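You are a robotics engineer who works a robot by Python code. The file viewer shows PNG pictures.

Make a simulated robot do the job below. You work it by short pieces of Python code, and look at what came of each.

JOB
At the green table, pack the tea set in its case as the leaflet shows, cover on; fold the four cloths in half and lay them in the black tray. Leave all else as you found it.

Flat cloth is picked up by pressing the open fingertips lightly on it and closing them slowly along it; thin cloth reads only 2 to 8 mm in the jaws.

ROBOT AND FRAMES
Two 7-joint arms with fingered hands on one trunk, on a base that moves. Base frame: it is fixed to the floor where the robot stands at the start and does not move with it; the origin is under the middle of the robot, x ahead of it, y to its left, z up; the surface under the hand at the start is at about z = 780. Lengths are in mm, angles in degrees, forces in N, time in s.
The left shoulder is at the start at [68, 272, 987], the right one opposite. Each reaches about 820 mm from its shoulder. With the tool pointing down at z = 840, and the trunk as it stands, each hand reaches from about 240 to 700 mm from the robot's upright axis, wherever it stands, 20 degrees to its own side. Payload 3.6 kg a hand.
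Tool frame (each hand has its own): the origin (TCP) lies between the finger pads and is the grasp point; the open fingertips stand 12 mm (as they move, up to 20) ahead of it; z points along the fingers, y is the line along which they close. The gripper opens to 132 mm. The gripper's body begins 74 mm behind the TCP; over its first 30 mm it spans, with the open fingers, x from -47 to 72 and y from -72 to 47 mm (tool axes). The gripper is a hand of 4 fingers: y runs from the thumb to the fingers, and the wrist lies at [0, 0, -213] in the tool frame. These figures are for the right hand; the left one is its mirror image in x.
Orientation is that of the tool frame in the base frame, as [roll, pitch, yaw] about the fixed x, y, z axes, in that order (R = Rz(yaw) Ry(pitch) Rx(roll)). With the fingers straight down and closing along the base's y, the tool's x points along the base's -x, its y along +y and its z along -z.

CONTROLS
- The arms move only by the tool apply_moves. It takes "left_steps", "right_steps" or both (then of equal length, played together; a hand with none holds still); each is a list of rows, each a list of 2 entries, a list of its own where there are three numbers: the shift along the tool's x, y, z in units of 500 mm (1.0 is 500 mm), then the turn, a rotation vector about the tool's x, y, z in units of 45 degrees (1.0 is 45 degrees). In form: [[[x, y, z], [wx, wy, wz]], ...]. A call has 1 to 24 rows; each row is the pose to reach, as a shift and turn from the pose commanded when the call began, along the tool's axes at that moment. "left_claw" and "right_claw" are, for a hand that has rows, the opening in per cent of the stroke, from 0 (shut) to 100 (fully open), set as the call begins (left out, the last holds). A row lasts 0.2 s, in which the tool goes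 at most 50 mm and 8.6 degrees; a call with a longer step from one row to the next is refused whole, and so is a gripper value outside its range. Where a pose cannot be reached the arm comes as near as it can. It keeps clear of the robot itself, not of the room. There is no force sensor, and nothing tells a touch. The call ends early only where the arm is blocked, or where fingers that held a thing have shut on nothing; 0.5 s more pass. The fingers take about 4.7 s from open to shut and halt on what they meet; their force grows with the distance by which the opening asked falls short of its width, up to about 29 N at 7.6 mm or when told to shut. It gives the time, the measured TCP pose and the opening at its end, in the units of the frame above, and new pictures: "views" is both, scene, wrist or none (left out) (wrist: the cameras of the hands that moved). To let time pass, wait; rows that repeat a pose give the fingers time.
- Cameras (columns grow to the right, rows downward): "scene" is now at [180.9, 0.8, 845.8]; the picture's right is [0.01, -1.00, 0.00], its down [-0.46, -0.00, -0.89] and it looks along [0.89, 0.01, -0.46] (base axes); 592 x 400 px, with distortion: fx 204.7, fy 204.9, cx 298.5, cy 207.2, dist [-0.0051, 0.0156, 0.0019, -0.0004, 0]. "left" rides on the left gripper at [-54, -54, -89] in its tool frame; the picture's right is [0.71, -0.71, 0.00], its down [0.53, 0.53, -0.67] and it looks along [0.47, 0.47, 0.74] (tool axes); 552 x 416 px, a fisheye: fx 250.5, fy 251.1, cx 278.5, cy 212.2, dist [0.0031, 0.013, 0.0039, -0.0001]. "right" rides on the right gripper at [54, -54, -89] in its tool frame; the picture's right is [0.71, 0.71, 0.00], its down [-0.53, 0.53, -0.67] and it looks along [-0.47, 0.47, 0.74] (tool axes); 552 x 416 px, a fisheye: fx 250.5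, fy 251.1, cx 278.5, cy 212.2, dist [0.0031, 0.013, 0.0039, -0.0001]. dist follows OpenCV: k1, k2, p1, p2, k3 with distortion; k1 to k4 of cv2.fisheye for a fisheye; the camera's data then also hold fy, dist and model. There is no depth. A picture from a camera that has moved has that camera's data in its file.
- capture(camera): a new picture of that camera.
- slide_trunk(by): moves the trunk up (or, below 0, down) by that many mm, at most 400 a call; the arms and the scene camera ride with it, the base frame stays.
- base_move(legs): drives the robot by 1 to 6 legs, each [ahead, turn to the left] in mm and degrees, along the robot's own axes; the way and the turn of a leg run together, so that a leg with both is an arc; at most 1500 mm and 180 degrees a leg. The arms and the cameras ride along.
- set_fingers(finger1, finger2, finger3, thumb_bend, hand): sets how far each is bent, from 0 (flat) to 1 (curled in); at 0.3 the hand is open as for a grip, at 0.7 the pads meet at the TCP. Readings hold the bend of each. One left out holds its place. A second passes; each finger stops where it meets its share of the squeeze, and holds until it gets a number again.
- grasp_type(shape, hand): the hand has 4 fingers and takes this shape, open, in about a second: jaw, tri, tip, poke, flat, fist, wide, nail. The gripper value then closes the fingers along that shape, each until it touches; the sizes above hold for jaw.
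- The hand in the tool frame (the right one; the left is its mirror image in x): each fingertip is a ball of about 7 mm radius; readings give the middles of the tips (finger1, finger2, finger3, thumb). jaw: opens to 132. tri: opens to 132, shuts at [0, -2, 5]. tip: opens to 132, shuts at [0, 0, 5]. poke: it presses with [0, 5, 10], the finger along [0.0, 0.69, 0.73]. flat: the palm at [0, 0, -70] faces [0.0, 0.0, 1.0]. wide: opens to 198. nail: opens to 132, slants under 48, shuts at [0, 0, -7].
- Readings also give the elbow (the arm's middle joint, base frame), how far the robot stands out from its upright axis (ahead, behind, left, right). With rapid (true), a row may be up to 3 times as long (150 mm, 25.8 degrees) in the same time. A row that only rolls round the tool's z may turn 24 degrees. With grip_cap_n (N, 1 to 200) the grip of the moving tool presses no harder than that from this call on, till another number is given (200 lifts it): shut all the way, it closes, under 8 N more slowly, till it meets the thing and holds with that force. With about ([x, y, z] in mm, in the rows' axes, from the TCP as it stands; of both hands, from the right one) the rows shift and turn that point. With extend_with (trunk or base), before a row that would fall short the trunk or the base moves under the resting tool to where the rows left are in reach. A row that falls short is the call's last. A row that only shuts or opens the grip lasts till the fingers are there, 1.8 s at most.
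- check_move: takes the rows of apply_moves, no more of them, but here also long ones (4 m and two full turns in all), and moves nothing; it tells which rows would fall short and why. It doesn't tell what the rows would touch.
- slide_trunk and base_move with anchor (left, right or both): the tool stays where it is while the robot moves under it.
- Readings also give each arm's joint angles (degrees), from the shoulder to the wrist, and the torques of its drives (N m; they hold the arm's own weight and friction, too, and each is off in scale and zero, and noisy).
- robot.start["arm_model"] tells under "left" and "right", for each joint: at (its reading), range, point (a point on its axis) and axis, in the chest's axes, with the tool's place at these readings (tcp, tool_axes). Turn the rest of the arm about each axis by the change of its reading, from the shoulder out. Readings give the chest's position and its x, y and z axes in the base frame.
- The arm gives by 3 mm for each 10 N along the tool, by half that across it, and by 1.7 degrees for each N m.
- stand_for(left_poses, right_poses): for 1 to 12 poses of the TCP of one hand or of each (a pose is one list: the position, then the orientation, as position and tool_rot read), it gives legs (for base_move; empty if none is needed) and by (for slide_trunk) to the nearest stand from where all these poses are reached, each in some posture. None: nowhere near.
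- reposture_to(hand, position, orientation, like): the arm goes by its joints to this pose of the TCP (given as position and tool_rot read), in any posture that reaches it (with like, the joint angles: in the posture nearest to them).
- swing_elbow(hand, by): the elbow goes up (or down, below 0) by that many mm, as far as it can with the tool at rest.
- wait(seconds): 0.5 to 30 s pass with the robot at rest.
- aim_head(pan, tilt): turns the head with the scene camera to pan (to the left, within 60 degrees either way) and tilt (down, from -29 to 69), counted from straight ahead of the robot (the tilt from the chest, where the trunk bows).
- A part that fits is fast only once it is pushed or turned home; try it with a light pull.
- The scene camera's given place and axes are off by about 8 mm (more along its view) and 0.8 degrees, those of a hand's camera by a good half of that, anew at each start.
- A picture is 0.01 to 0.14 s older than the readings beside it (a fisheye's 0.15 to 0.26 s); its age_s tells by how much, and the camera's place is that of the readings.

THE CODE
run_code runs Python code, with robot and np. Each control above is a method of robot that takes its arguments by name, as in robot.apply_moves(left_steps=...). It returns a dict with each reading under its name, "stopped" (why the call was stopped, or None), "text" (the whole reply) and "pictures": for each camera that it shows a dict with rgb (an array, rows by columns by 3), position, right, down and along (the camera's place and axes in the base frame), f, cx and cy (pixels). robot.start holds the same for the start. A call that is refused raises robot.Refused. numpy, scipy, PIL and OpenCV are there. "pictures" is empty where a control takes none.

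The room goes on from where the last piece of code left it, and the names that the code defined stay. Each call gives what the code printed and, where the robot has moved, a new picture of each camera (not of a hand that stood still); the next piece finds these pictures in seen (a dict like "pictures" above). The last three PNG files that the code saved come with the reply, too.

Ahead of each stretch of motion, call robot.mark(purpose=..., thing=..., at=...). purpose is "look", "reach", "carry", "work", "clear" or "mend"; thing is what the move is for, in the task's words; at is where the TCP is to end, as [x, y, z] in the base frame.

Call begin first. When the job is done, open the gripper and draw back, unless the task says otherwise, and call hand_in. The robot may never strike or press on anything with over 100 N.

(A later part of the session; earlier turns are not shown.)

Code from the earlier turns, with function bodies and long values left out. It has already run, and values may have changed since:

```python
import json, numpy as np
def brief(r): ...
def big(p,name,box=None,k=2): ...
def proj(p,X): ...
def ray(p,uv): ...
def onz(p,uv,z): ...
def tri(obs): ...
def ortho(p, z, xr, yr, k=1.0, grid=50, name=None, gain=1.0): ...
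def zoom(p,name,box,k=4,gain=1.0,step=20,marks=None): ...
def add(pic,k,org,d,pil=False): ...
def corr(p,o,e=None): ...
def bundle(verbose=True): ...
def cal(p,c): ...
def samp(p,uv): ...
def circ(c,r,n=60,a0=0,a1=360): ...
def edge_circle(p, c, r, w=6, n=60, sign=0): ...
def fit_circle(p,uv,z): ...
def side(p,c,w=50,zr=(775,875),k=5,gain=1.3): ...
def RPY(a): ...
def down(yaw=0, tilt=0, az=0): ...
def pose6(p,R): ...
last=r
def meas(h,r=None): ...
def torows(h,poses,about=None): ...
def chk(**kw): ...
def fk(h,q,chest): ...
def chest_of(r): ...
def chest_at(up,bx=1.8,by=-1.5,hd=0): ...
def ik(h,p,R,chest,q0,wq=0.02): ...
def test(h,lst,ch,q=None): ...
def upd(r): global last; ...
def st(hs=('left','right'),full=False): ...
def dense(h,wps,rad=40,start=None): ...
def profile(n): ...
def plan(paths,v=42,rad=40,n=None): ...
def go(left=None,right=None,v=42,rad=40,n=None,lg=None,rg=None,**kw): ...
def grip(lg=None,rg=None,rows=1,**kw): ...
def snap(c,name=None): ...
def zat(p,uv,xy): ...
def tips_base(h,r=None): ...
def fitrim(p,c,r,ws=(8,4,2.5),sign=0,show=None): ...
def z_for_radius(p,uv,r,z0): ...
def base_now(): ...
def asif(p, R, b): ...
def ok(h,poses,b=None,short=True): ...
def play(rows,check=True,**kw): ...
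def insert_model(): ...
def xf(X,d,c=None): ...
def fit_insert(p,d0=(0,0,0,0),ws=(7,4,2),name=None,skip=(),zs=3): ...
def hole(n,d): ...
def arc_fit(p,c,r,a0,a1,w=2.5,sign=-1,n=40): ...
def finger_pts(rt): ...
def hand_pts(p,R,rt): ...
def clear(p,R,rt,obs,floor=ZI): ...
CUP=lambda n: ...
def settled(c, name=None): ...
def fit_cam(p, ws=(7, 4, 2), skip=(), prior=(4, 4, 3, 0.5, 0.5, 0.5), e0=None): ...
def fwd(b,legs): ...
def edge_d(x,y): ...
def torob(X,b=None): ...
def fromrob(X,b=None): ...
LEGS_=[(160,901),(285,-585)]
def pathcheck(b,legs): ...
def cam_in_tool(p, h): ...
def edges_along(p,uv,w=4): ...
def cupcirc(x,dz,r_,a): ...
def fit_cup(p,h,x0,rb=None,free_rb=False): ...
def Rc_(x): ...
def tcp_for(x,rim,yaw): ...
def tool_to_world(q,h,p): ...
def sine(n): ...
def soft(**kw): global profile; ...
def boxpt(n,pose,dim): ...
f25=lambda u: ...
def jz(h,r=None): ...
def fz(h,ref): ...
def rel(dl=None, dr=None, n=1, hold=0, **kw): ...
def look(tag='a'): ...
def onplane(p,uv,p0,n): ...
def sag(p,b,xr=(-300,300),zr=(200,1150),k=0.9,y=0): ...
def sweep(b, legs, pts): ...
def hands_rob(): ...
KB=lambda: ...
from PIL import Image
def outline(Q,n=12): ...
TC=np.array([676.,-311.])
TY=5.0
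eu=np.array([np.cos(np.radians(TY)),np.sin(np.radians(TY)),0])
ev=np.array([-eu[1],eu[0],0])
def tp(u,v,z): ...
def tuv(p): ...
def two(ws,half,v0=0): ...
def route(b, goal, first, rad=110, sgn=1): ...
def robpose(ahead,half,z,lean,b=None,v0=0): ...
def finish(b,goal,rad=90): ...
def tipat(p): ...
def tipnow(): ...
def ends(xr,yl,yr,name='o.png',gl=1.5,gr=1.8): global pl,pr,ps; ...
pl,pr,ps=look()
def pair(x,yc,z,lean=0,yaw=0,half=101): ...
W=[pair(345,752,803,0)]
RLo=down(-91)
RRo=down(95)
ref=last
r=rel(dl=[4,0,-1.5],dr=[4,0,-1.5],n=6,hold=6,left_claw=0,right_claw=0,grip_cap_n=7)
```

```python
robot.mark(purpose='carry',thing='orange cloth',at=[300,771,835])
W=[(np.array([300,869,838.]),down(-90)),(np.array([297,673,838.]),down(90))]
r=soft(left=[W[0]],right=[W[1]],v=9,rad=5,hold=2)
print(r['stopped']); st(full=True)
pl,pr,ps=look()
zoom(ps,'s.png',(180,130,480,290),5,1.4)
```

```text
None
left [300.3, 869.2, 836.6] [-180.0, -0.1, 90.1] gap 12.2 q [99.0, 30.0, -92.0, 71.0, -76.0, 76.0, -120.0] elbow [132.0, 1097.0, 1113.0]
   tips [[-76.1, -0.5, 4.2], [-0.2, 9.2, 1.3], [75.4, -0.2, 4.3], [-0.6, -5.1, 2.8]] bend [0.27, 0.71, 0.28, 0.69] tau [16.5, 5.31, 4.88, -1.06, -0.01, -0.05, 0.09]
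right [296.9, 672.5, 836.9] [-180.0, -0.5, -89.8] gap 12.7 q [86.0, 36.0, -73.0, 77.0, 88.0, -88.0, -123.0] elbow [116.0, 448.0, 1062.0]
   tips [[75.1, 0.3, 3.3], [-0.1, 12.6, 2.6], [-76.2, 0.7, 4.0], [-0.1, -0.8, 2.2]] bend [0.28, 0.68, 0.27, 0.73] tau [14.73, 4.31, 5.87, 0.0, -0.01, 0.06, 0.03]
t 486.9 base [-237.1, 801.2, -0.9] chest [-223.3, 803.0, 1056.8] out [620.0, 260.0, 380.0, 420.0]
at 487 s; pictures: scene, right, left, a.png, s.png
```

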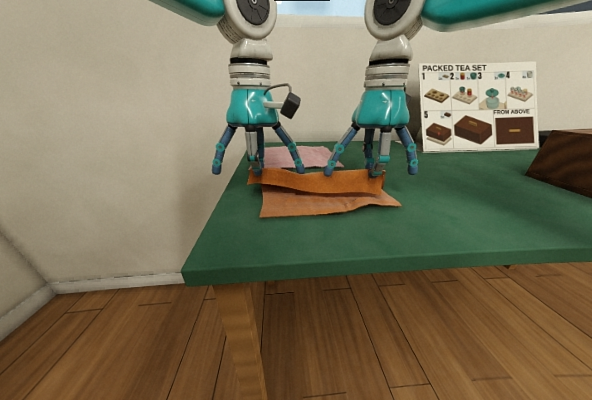

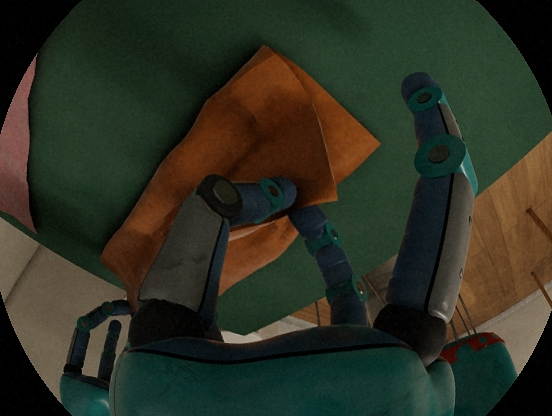

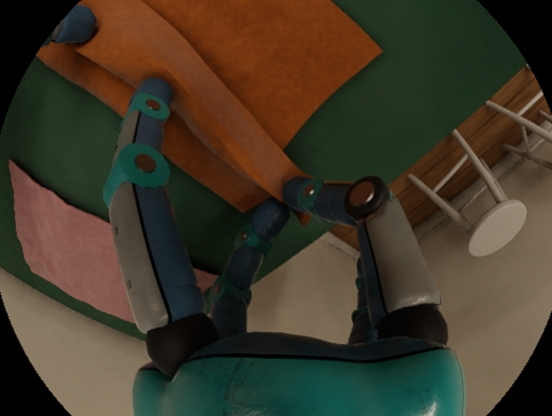

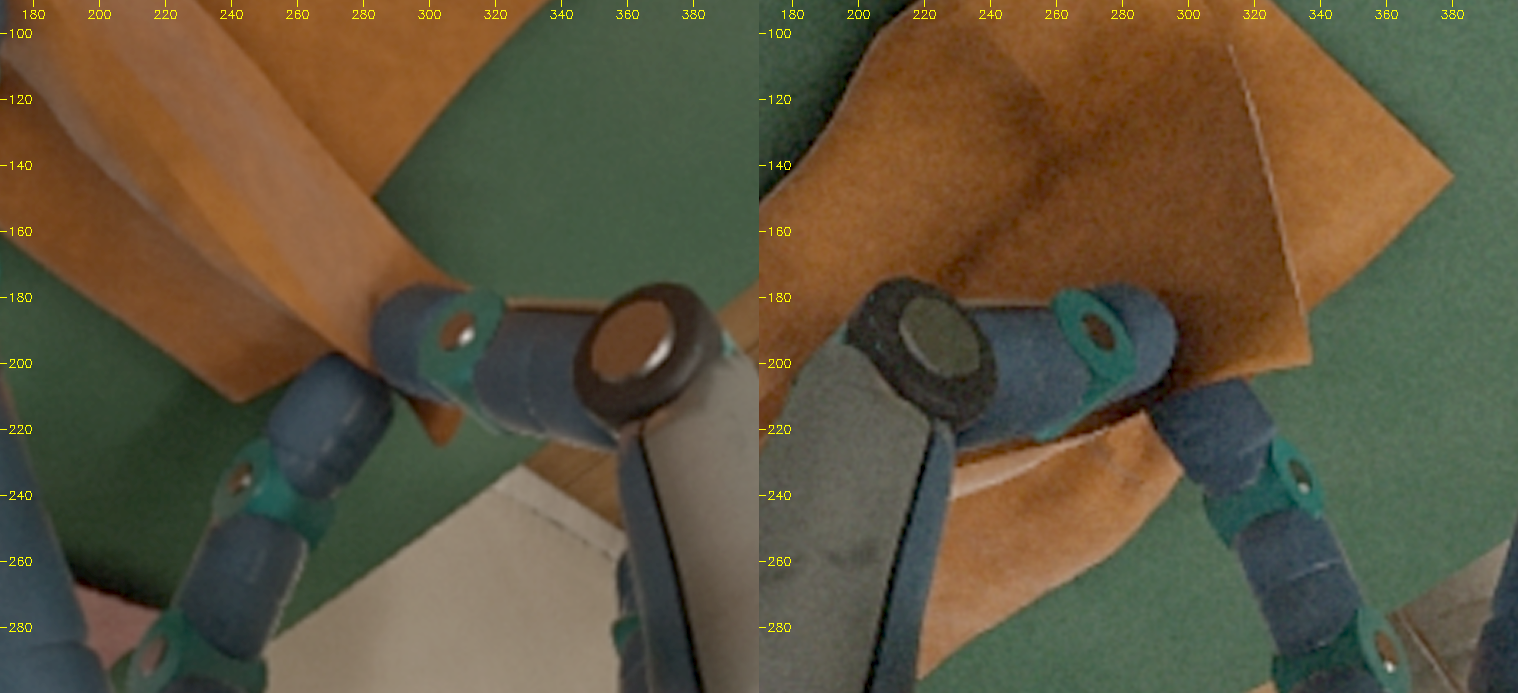

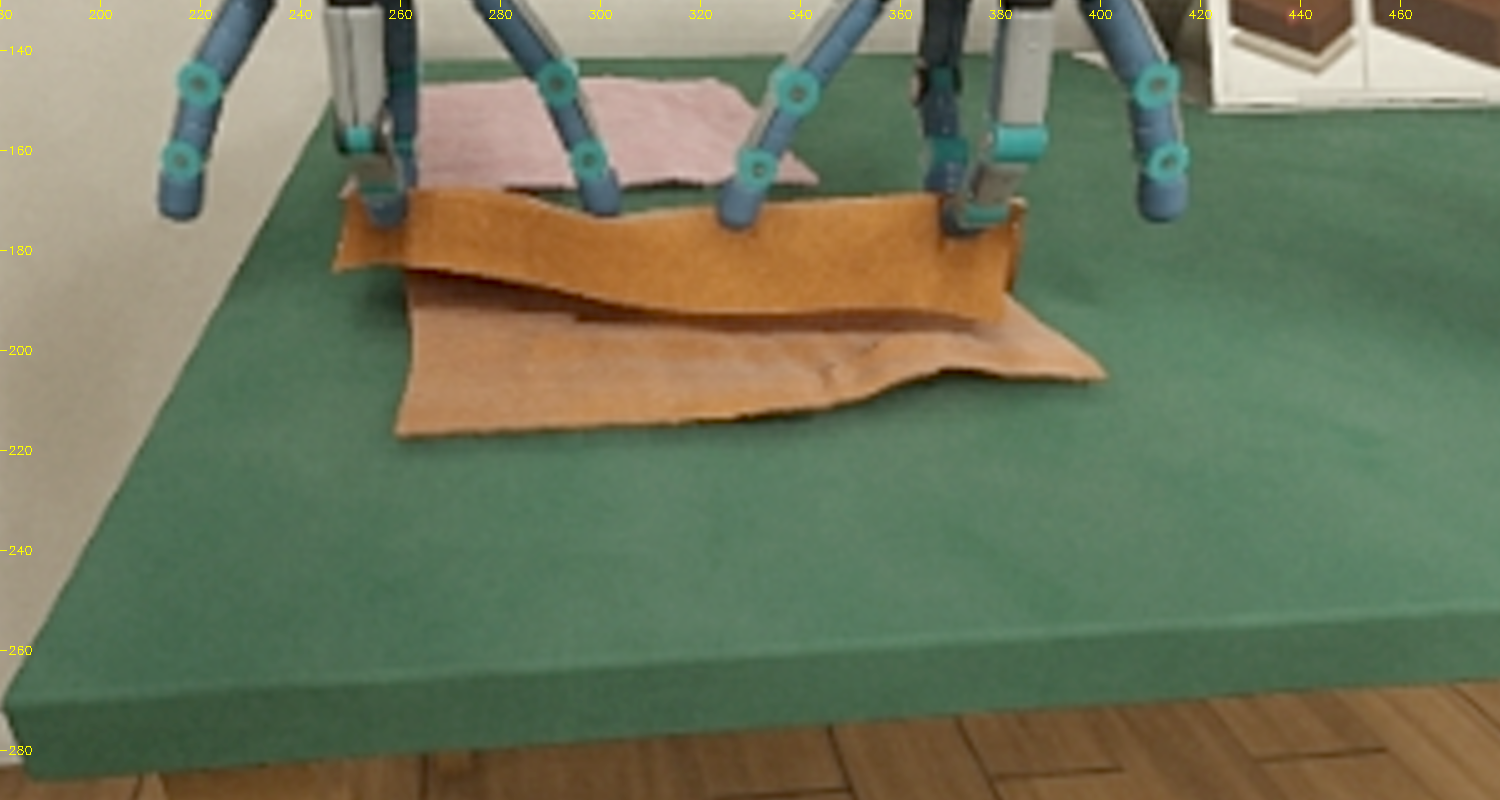

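```python
half=98.5
for z,lean in ((1070,10),(1070,20),(1090,20)):
    pL,pR=robpose(450,half,z,lean,v0=-10)
    print(z,lean,ok('left',[pL]),ok('right',[pR]))
print(TC,TY,eu,ev)
bt=(57,-283,5)
for ws in ([(-135,1050,15),(-130,1000,10),(-20,890,5),(-100,815,2)],[(0,1040,35),(5,1000,35),(110,900,45),(35,820,25)],[(130,1030,55),(20,900,30),(100,820,35)]):
    L,R=two(ws,half)
    print(ws,ok('left',L,bt),'|',ok('right',R,bt))
```

```text
1070 10 every row is in reach every row is in reach
1070 20 every row is in reach every row is in reach
1090 20 every row is in reach every row is in reach
[ 676. -311.] 5.0 [0.9961947  0.08715574 0.        ] [-0.08715574  0.9961947   0.        ]
[(-135, 1050, 15), (-130, 1000, 10), (-20, 890, 5), (-100, 815, 2)] every row is in reach | every row is in reach
[(0, 1040, 35), (5, 1000, 35), (110, 900, 45), (35, 820, 25)] every row is in reach | every row is in reach
[(130, 1030, 55), (20, 900, 30), (100, 820, 35)] every row is in reach | every row is in reach
at 487 s; pictures: scene
```

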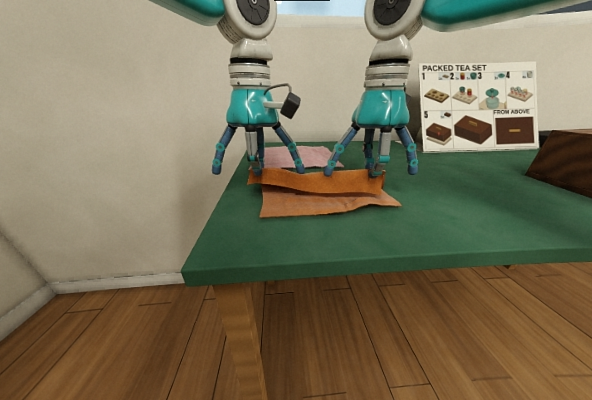

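```python
pL,pR=robpose(450,half,1075,12,v0=-15)
W=[pair(300,768,910,0,0,half),pair(265,765,990,5,0,half)]
robot.mark(purpose='carry',thing='orange cloth',at=[213,779,1075])
r=soft(left=[w[0] for w in W]+[pL],right=[w[1] for w in W]+[pR],v=22,rad=60,hold=2)
print(r['stopped']); st(full=True)
pl,pr,ps=look()
zoom(ps,'s.png',(150,0,450,250),4,1.4)
```

```text
None
left [214.9, 878.7, 1074.6] [168.0, 0.3, 89.2] gap 10.9 q [122.0, 47.0, -81.0, 95.0, -69.0, 89.0, -106.0] elbow [70.0, 1151.0, 1255.0]
   tips [[-76.1, -0.5, 4.2], [-0.2, 9.2, 1.3], [75.4, -0.2, 4.3], [-0.6, -5.1, 2.8]] bend [0.28, 0.7, 0.28, 0.69] tau [12.79, 3.13, 4.87, -2.5, -0.08, 0.01, 0.01]
right [211.2, 680.1, 1075.0] [-168.3, 0.3, -91.1] gap 12.7 q [110.0, 50.0, -65.0, 98.0, 103.0, -100.0, -105.0] elbow [77.0, 416.0, 1206.0]
   tips [[75.1, 0.3, 3.3], [-0.1, 12.6, 2.6], [-76.2, 0.7, 4.0], [-0.1, -0.8, 2.2]] bend [0.28, 0.68, 0.27, 0.73] tau [11.7, 3.2, 5.86, -1.65, -0.1, -0.07, 0.05]
t 491.1 base [-237.1, 801.2, -0.9] chest [-223.4, 802.9, 1056.8] out [500.0, 260.0, 420.0, 450.0]
at 492 s; pictures: scene, right, left, a.png, s.png
```

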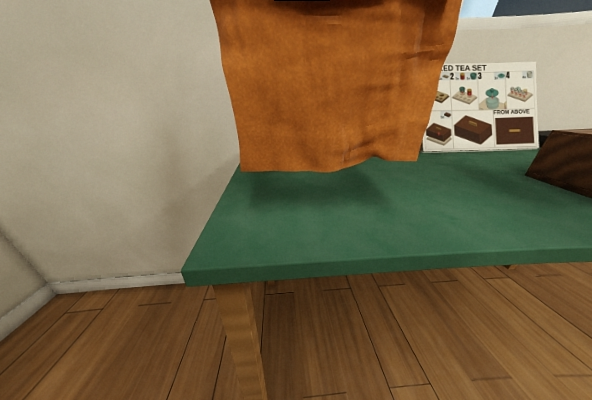

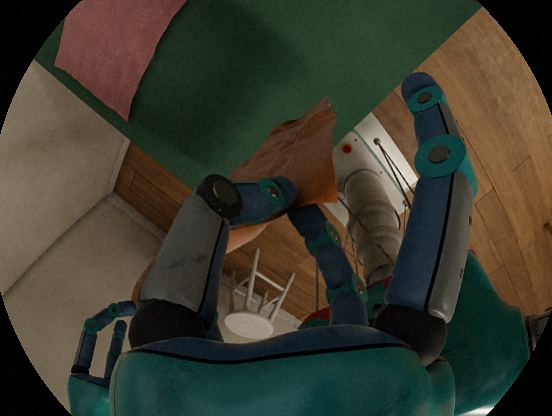

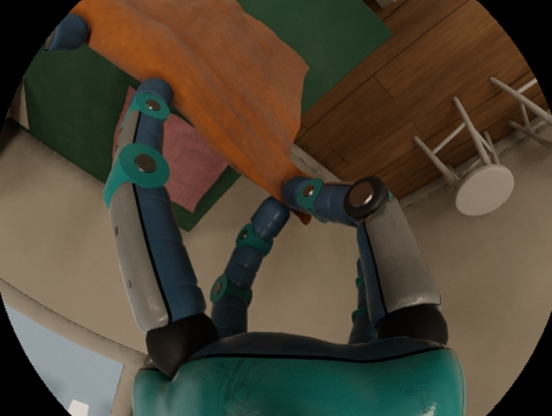

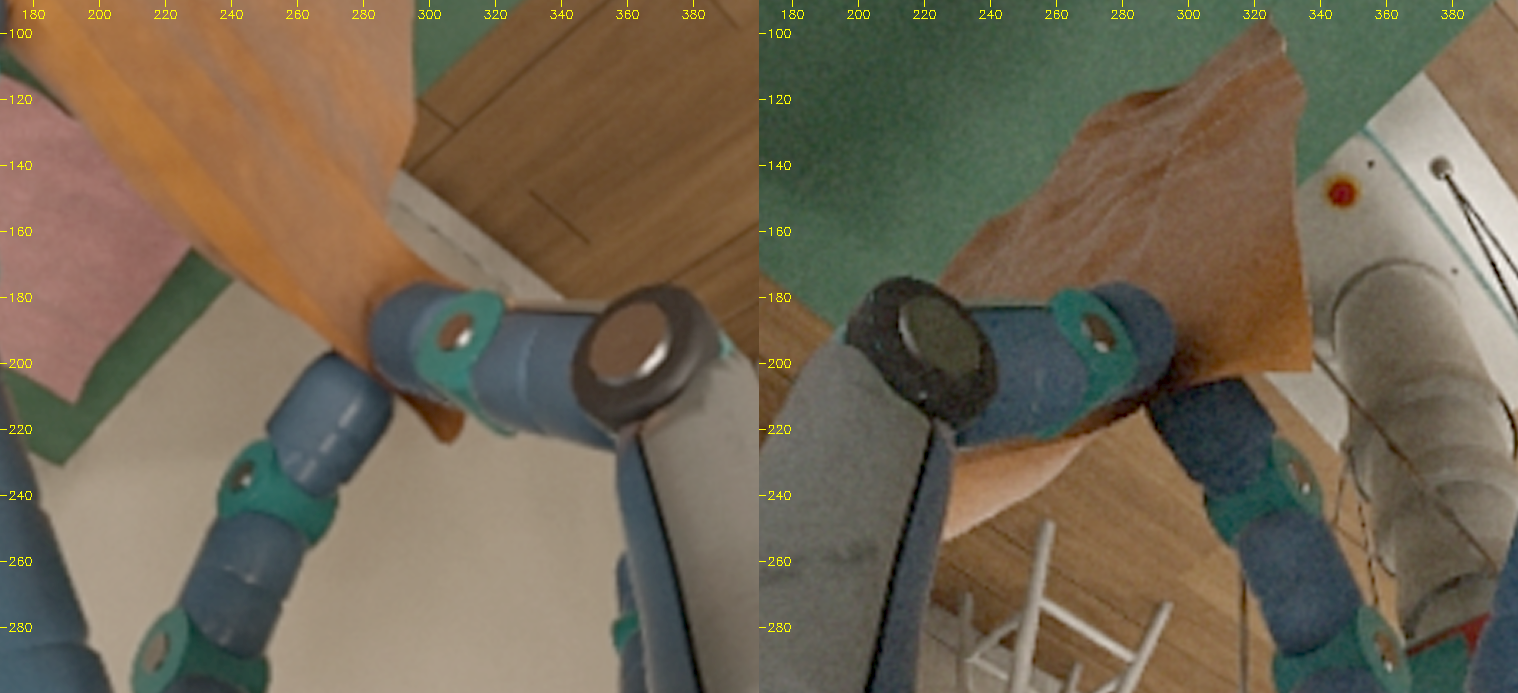

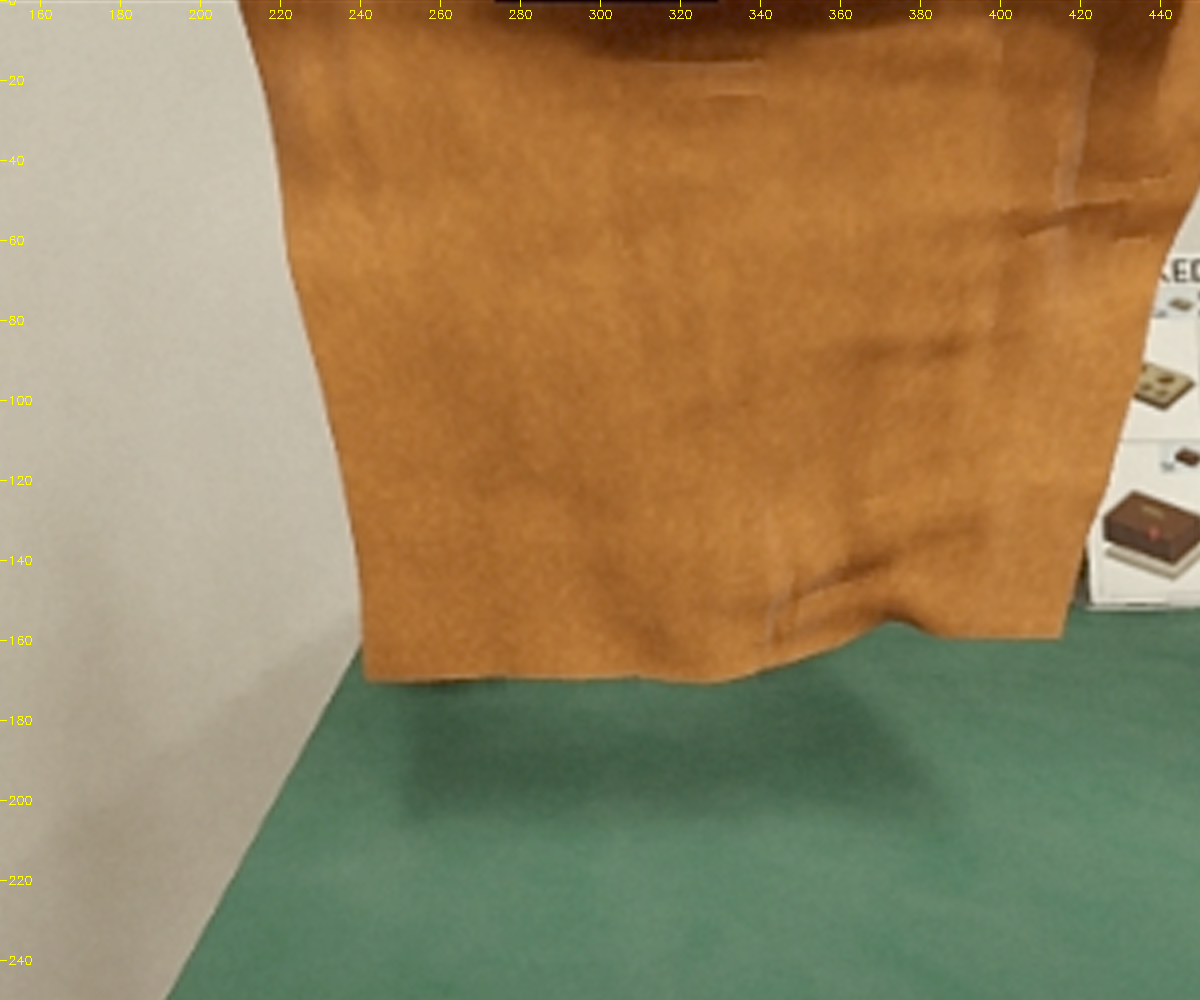

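```python
for nm,uv in dict(BL=(241,170),BR=(415,159)).items():
    print(nm,np.round(onplane(ps,np.array(uv,float),[212,0,0],np.array([1.,0,0]))))
b=base_now()
print(LEGS_)
legs=route(b,(-30,-290,5),[-50,-35],rad=100,sgn=-1)
print(legs,pathcheck(b,legs),sweep(b,legs,hands_rob()))
```

```text
BL [212. 879. 863.]
BR [212. 642. 879.]
[(160, 901), (285, -585)]
[[-50.0, -35.0], [0.0, -46.0], [1031.7, 0.0], [151.6, 86.9]] ([[-284.0, 817.0, -36.0], [-284.0, 817.0, -82.0], [-138.0, -205.0, -82.0], [-31.0, -290.0, 5.0]], 'leg clearance', 60, 'min edge d', 244) 123
at 492 s; pictures: none, as the robot has not moved
```

```python
robot.mark(purpose='carry',thing='orange cloth',at=[505,-245,1075])
r=upd(robot.base_move(legs=[[-50,-35],[0,-47],[965,0]]))
print(r['stopped']); st()
```

```text
None
left [-8.6, -595.3, 1075.0] [168.0, 0.1, 7.1] gap 10.9 q [122.0, 47.0, -81.0, 95.0, -69.0, 89.0, -106.0] elbow [240.0, -415.0, 1255.0]
right [-206.1, -620.0, 1074.9] [-168.3, 0.2, -173.0] gap 12.7 q [110.0, 50.0, -65.0, 99.0, 103.0, -101.0, -105.0] elbow [-486.0, -524.0, 1206.0]
t 501.5 base [-147.4, -155.7, -82.6] chest [-144.8, -172.7, 1057.0] out [500.0, 260.0, 420.0, 450.0]
at 502 s; pictures: scene, right, left
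```

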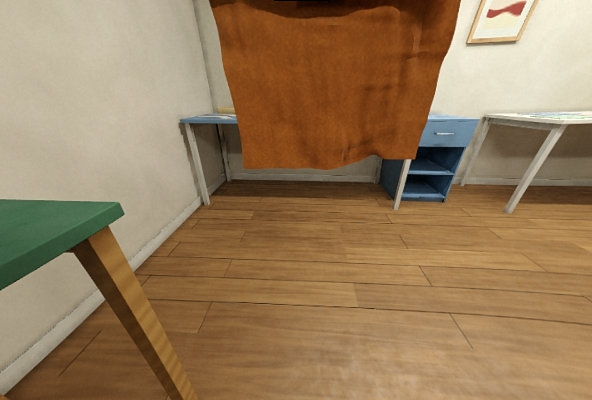

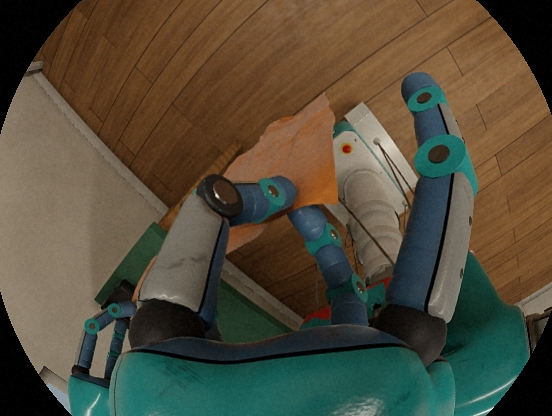

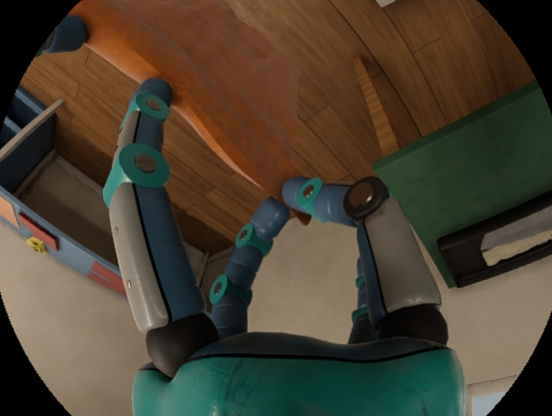

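```python
b=base_now(); legs=[[round(np.radians(87.6)*95,1),87.6]]
print(pathcheck(b,legs),sweep(b,legs,hands_rob()))
r=upd(robot.base_move(legs=legs))
print(r['stopped']); st()
```

```text
([[-45.0, -238.0, 5.0]], 'leg clearance', 111, 'min edge d', 254) 73
None
left [403.9, -194.2, 1075.7] [167.9, -0.1, 93.4] gap 10.9 q [122.0, 47.0, -81.0, 95.0, -69.0, 89.0, -106.0] elbow [242.0, 67.0, 1255.0]
right [416.9, -392.5, 1076.4] [-168.1, 0.4, -86.7] gap 12.7 q [110.0, 50.0, -65.0, 98.0, 103.0, -100.0, -104.0] elbow [306.0, -665.0, 1206.0]
t 508.0 base [-40.1, -302.8, 3.6] chest [-25.8, -304.8, 1057.2] out [500.0, 250.0, 410.0, 450.0]
at 508 s; pictures: scene, right, left
```

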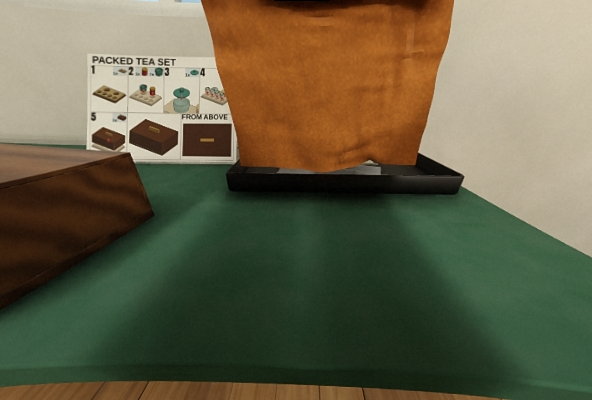

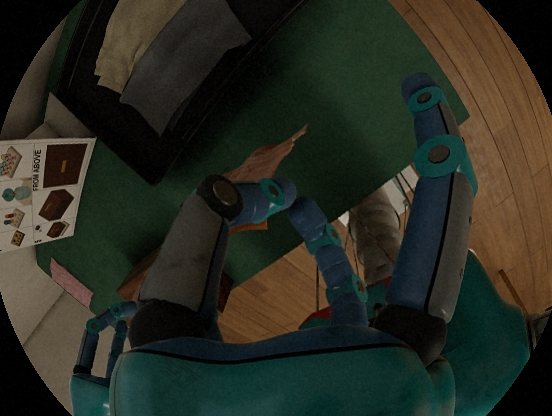

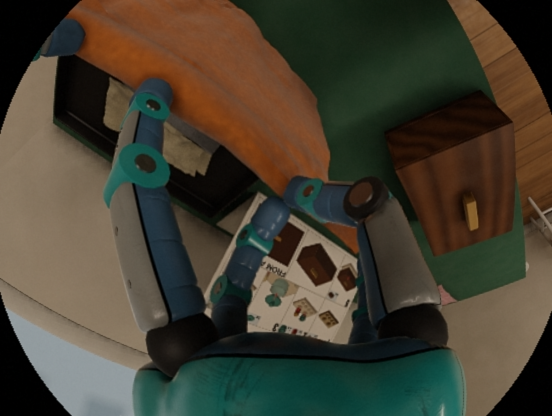

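```python
b=base_now(); legs=[[95,2.0]]
print(pathcheck(b,legs))
r=upd(robot.base_move(legs=legs))
print(r['stopped']); st()
pl,pr,ps=look()
a=ortho(pl,795,(480,860),(-560,-60),k=1.9,gain=1.8); c=ortho(pr,795,(480,860),(-560,-60),k=1.9,gain=2.2)
Image.fromarray(np.hstack([a,c])).save('o.png')
```

```text
([[55.0, -295.0, 6.0]], 'leg clearance', 51, 'min edge d', 160)
None
left [495.6, -171.4, 1074.8] [168.0, -0.1, 95.4] gap 10.9 q [122.0, 47.0, -81.0, 95.0, -69.0, 90.0, -106.0] elbow [324.0, 82.0, 1254.0]
right [515.8, -369.8, 1075.8] [-168.3, 0.4, -84.7] gap 12.7 q [110.0, 50.0, -64.0, 98.0, 103.0, -101.0, -104.0] elbow [414.0, -647.0, 1205.0]
t 512.9 base [54.4, -300.5, 5.6] chest [69.9, -297.6, 1056.8] out [500.0, 250.0, 420.0, 450.0]
at 514 s; pictures: scene, right, left, a.png, o.png
```

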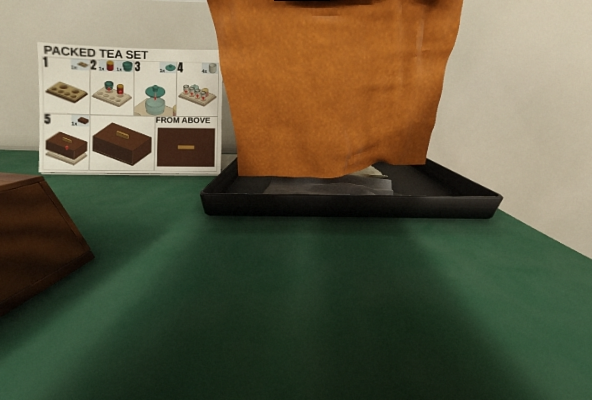

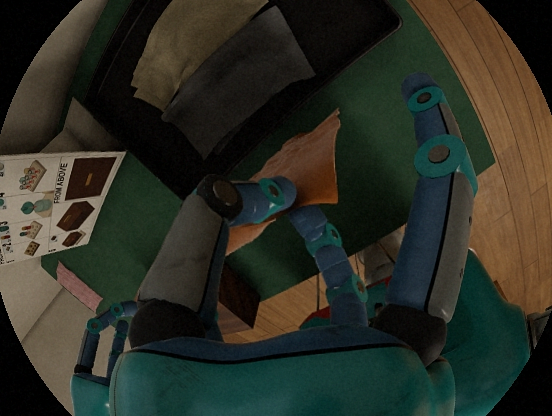

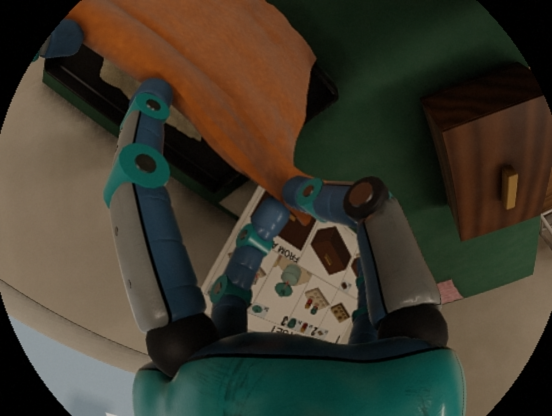

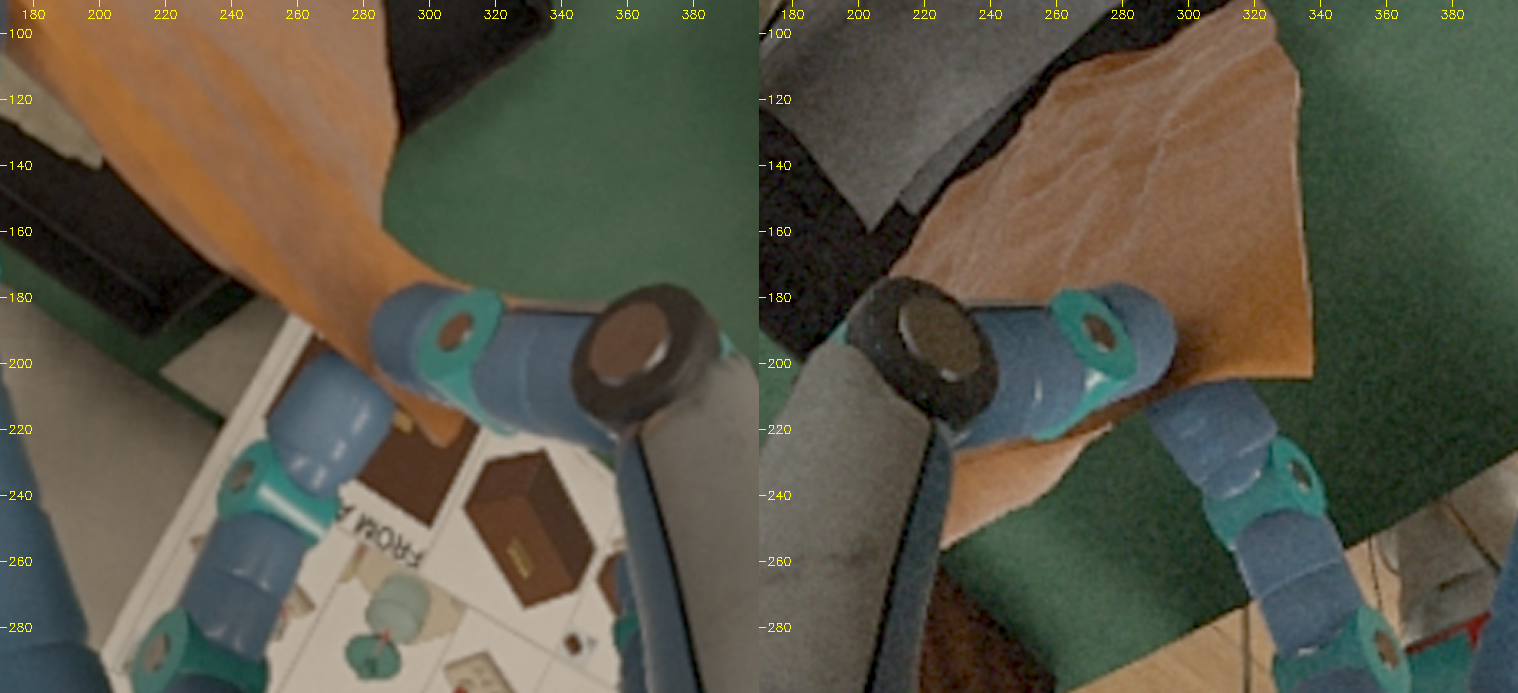

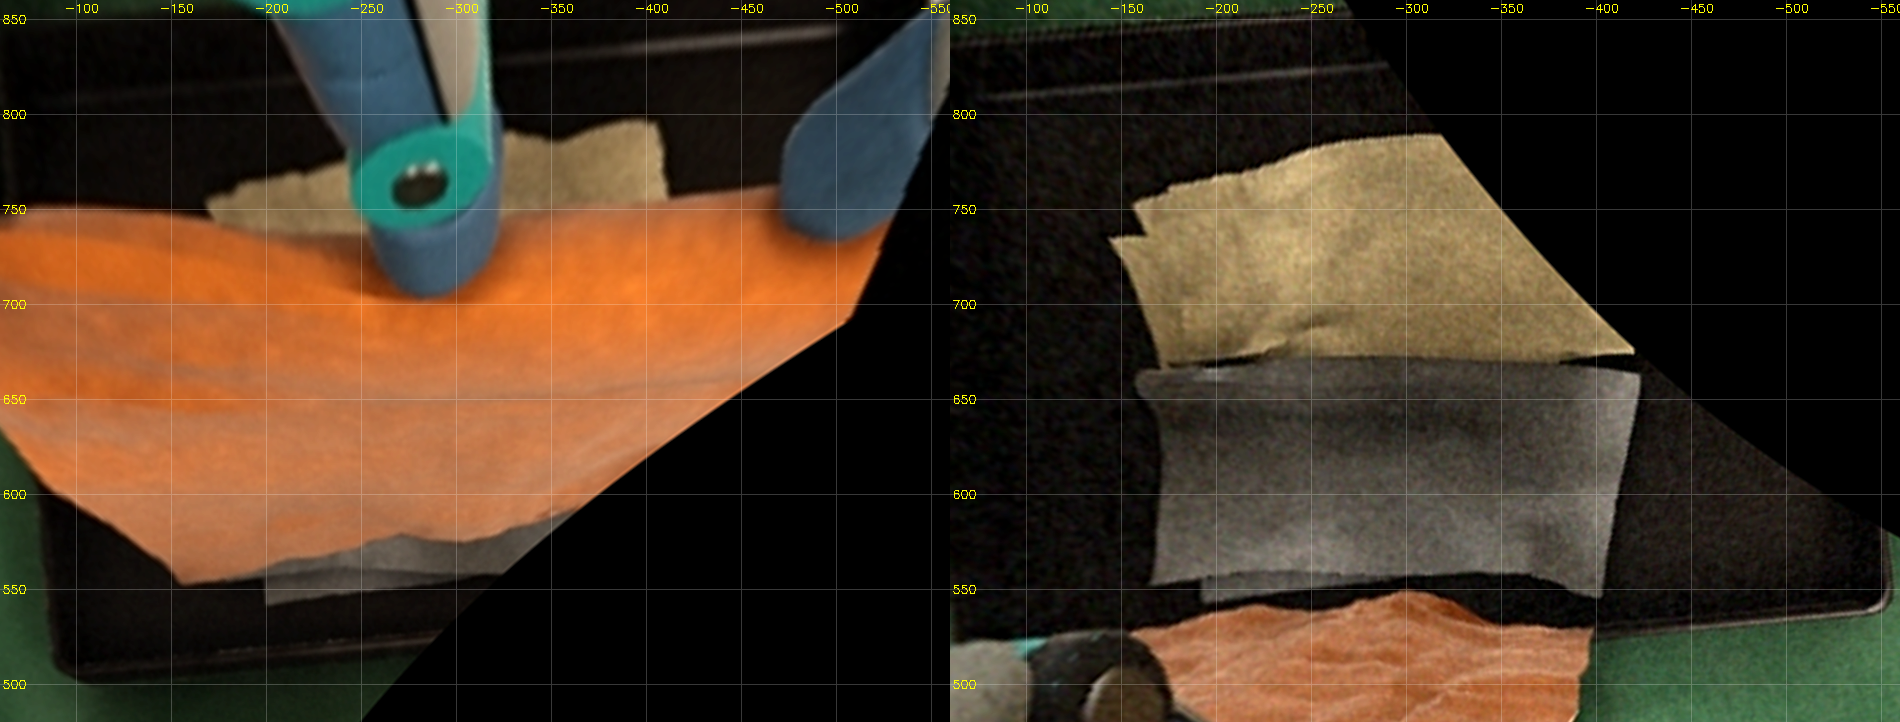

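```python
half=98.7; V0=22
def two2(ws,half,v0=0):
    # ws: (u,z,lean,du,dz): left gets +du,+dz, right gets -du,-dz
    L=[(tp(u+du,v0+half,z+dz),down(TY-90,t,TY)) for u,z,t,du,dz in ws]; R=[(tp(u-du,v0-half,z-dz),down(TY+90,t,TY)) for u,z,t,du,dz in ws]
    return L,R
for u,z in ((-15,1050),(-5,1000),(110,885),(115,885),(45,822)):
    for t in range(0,60,5):
        L,R=two2([(u,z,t,0,6.7)],half,V0)
        if 'every' in ok('left',L) and 'every' in ok('right',R): print(u,z,'min lean',t); break
print(tuv((730,-283)),tuv((672,-170)),tuv((677,-420)))
```

```text
-15 1050 min lean 5
-5 1000 min lean 5
110 885 min lean 35
115 885 min lean 35
45 822 min lean 15
[56.2 23.2] [  8.3 140.8] [  -8.5 -108.7]
at 516 s; pictures: scene
```

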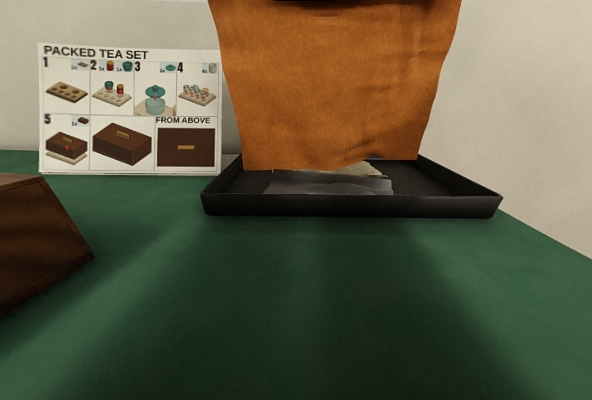

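```python
L,R=two2([(-45,1066,12,0,6.7),(-8,1030,14,0,6.7)],half,V0)
robot.mark(purpose='carry',thing='orange cloth',at=tp(-8,V0,1030).round().tolist())
r=soft(left=L,right=R,v=18,rad=30,hold=4)
print(r['stopped']); st()
def tray_look(z=797,g=(1.8,2.2),xr=(520,860),yr=(-500,-80),k=2.2):
    global pl,pr,ps
    pl,pr,ps=snap('left'),snap('right'),snap('scene')
    a=ortho(pl,z,xr,yr,k=k,gain=g[0]); c=ortho(pr,z,xr,yr,k=k,gain=g[1])
    Image.fromarray(np.hstack([a,c])).save('o.png')
    zoom(ps,'s.png',(190,40,450,230),6,1.5)
tray_look()
```

```text
None
left [658.1, -191.3, 1036.4] [166.1, -0.1, 95.0] gap 10.9 q [115.0, 23.0, -84.0, 46.0, -77.0, 88.0, -134.0] elbow [375.0, -29.0, 1194.0]
right [675.2, -387.9, 1022.9] [-166.1, 0.2, -84.9] gap 12.7 q [104.0, 40.0, -70.0, 65.0, 90.0, -93.0, -132.0] elbow [437.0, -604.0, 1164.0]
t 519.5 base [54.4, -300.5, 5.6] chest [70.6, -297.4, 1057.0] out [660.0, 260.0, 340.0, 410.0]
at 520 s; pictures: scene, right, left, o.png, s.png
```

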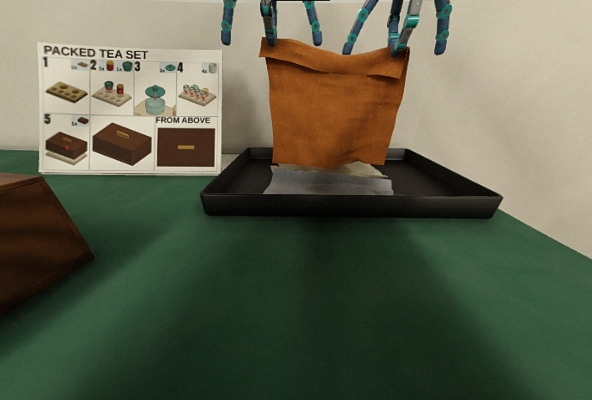

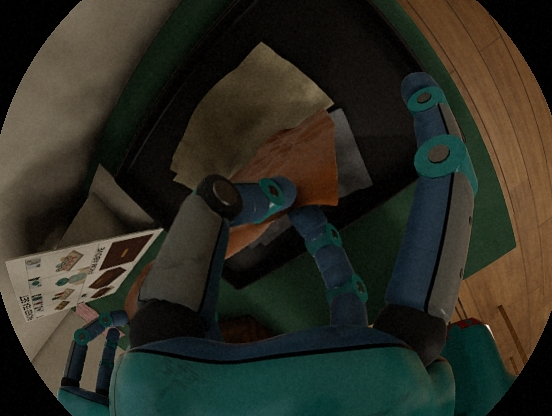

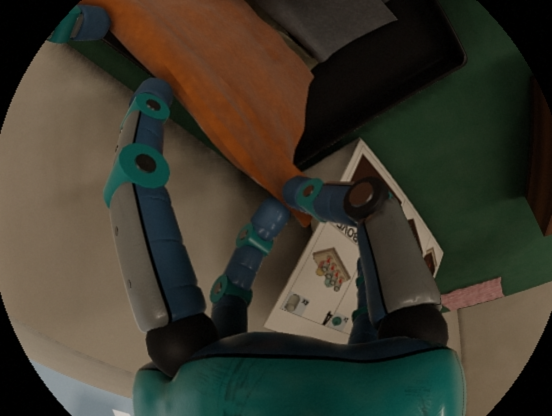

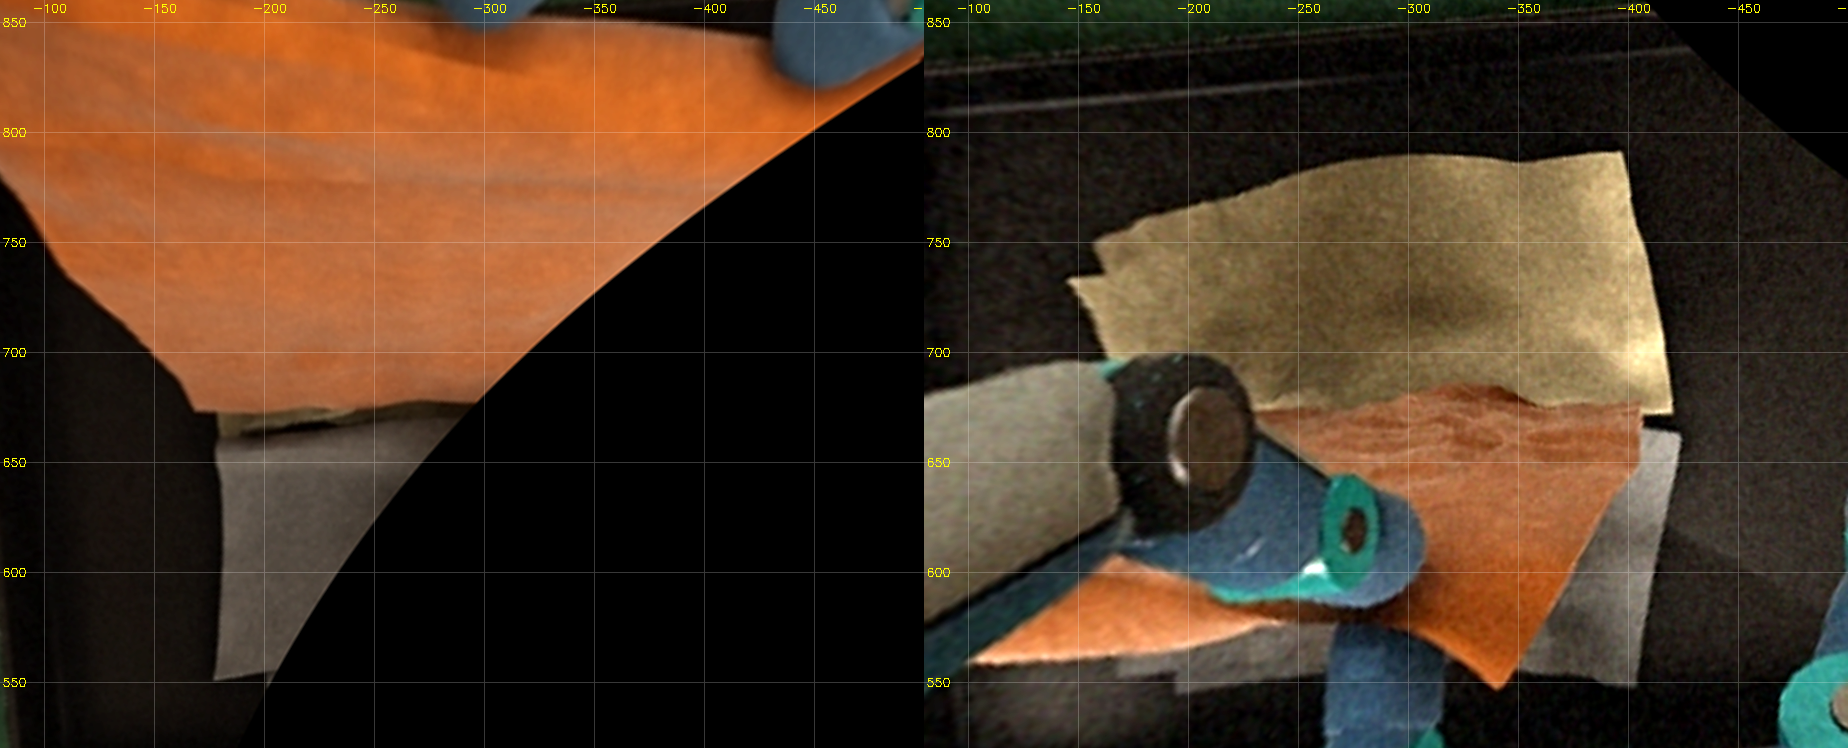

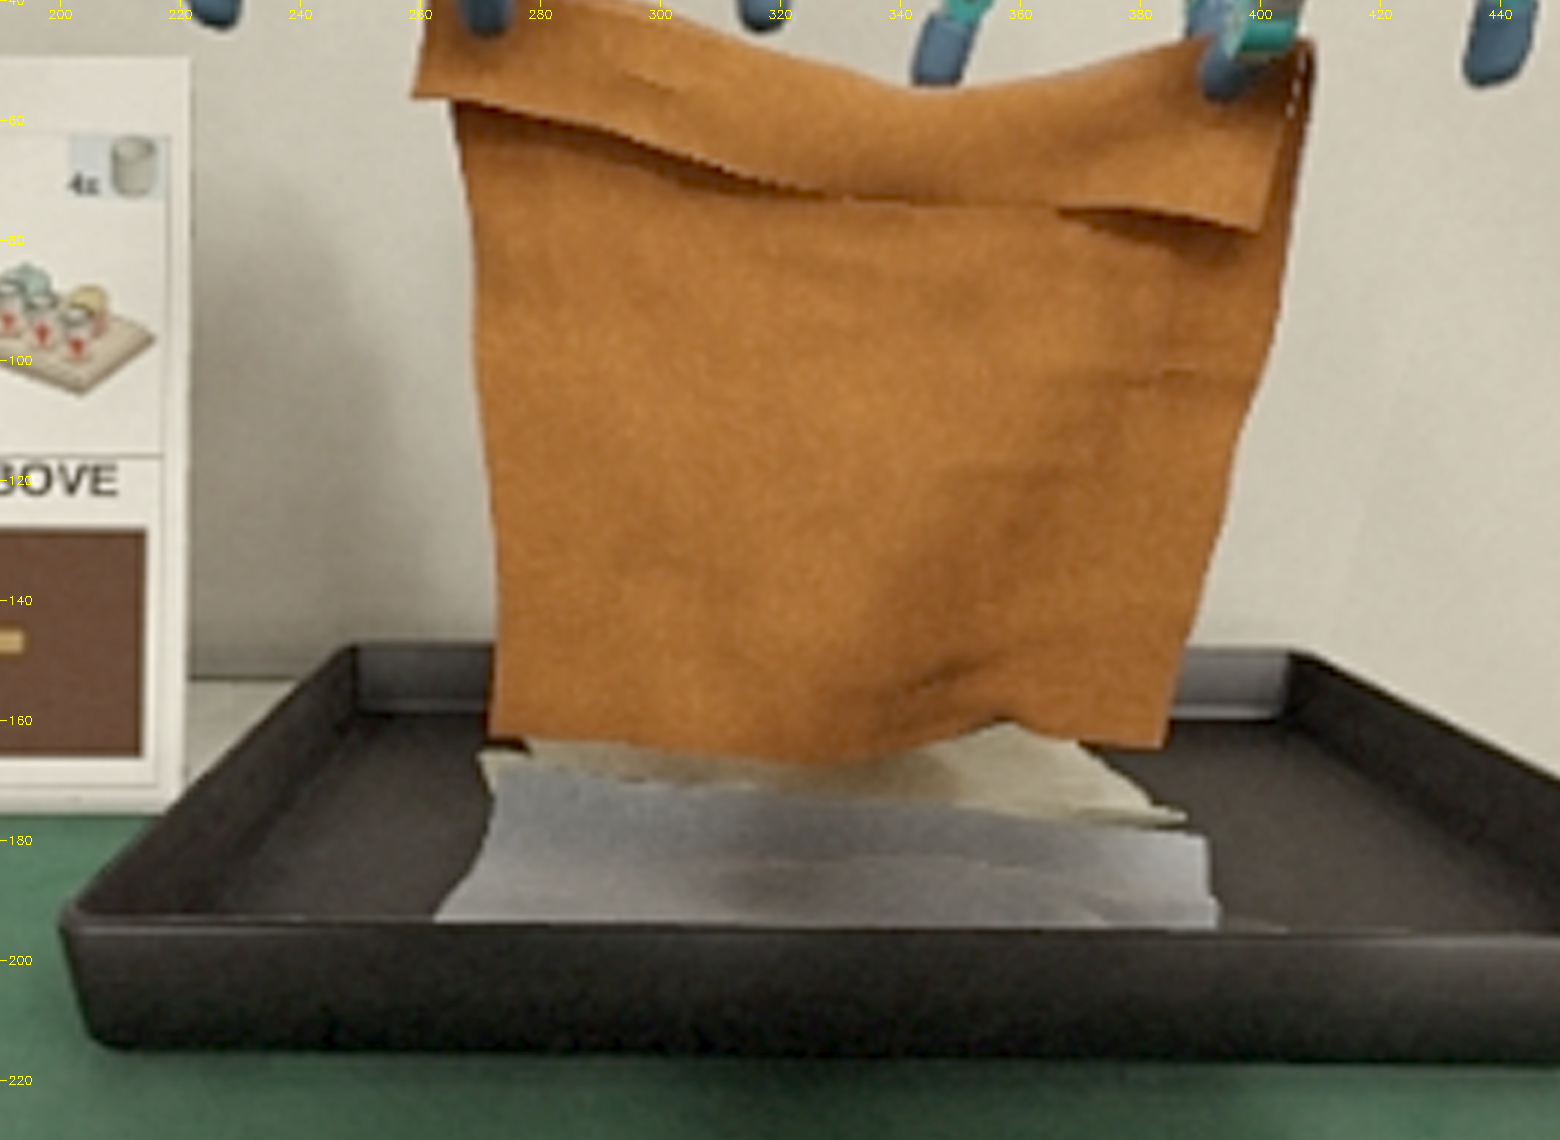

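```python
L,R=two2([(-6,1006,15,0,6.7),(108,888,36,0,6.7)],half,V0)
robot.mark(purpose='work',thing='orange cloth',at=tp(108,V0,888).round().tolist())
r=soft(left=L,right=R,v=14,rad=15,hold=3)
print(r['stopped']); st()
tray_look()
```

```text
None
left [773.3, -182.0, 894.5] [144.1, 0.0, 95.2] gap 10.8 q [102.0, 13.0, -95.0, 34.0, -94.0, 56.0, -131.0] elbow [394.0, -58.0, 1097.0]
right [790.5, -379.1, 881.1] [-144.1, -0.1, -85.0] gap 12.7 q [91.0, 32.0, -79.0, 56.0, 67.0, -61.0, -129.0] elbow [451.0, -584.0, 1076.0]
t 524.5 base [54.3, -300.5, 5.6] chest [70.7, -297.4, 1056.1] out [750.0, 260.0, 350.0, 400.0]
at 525 s; pictures: scene, right, left, o.png, s.png
```

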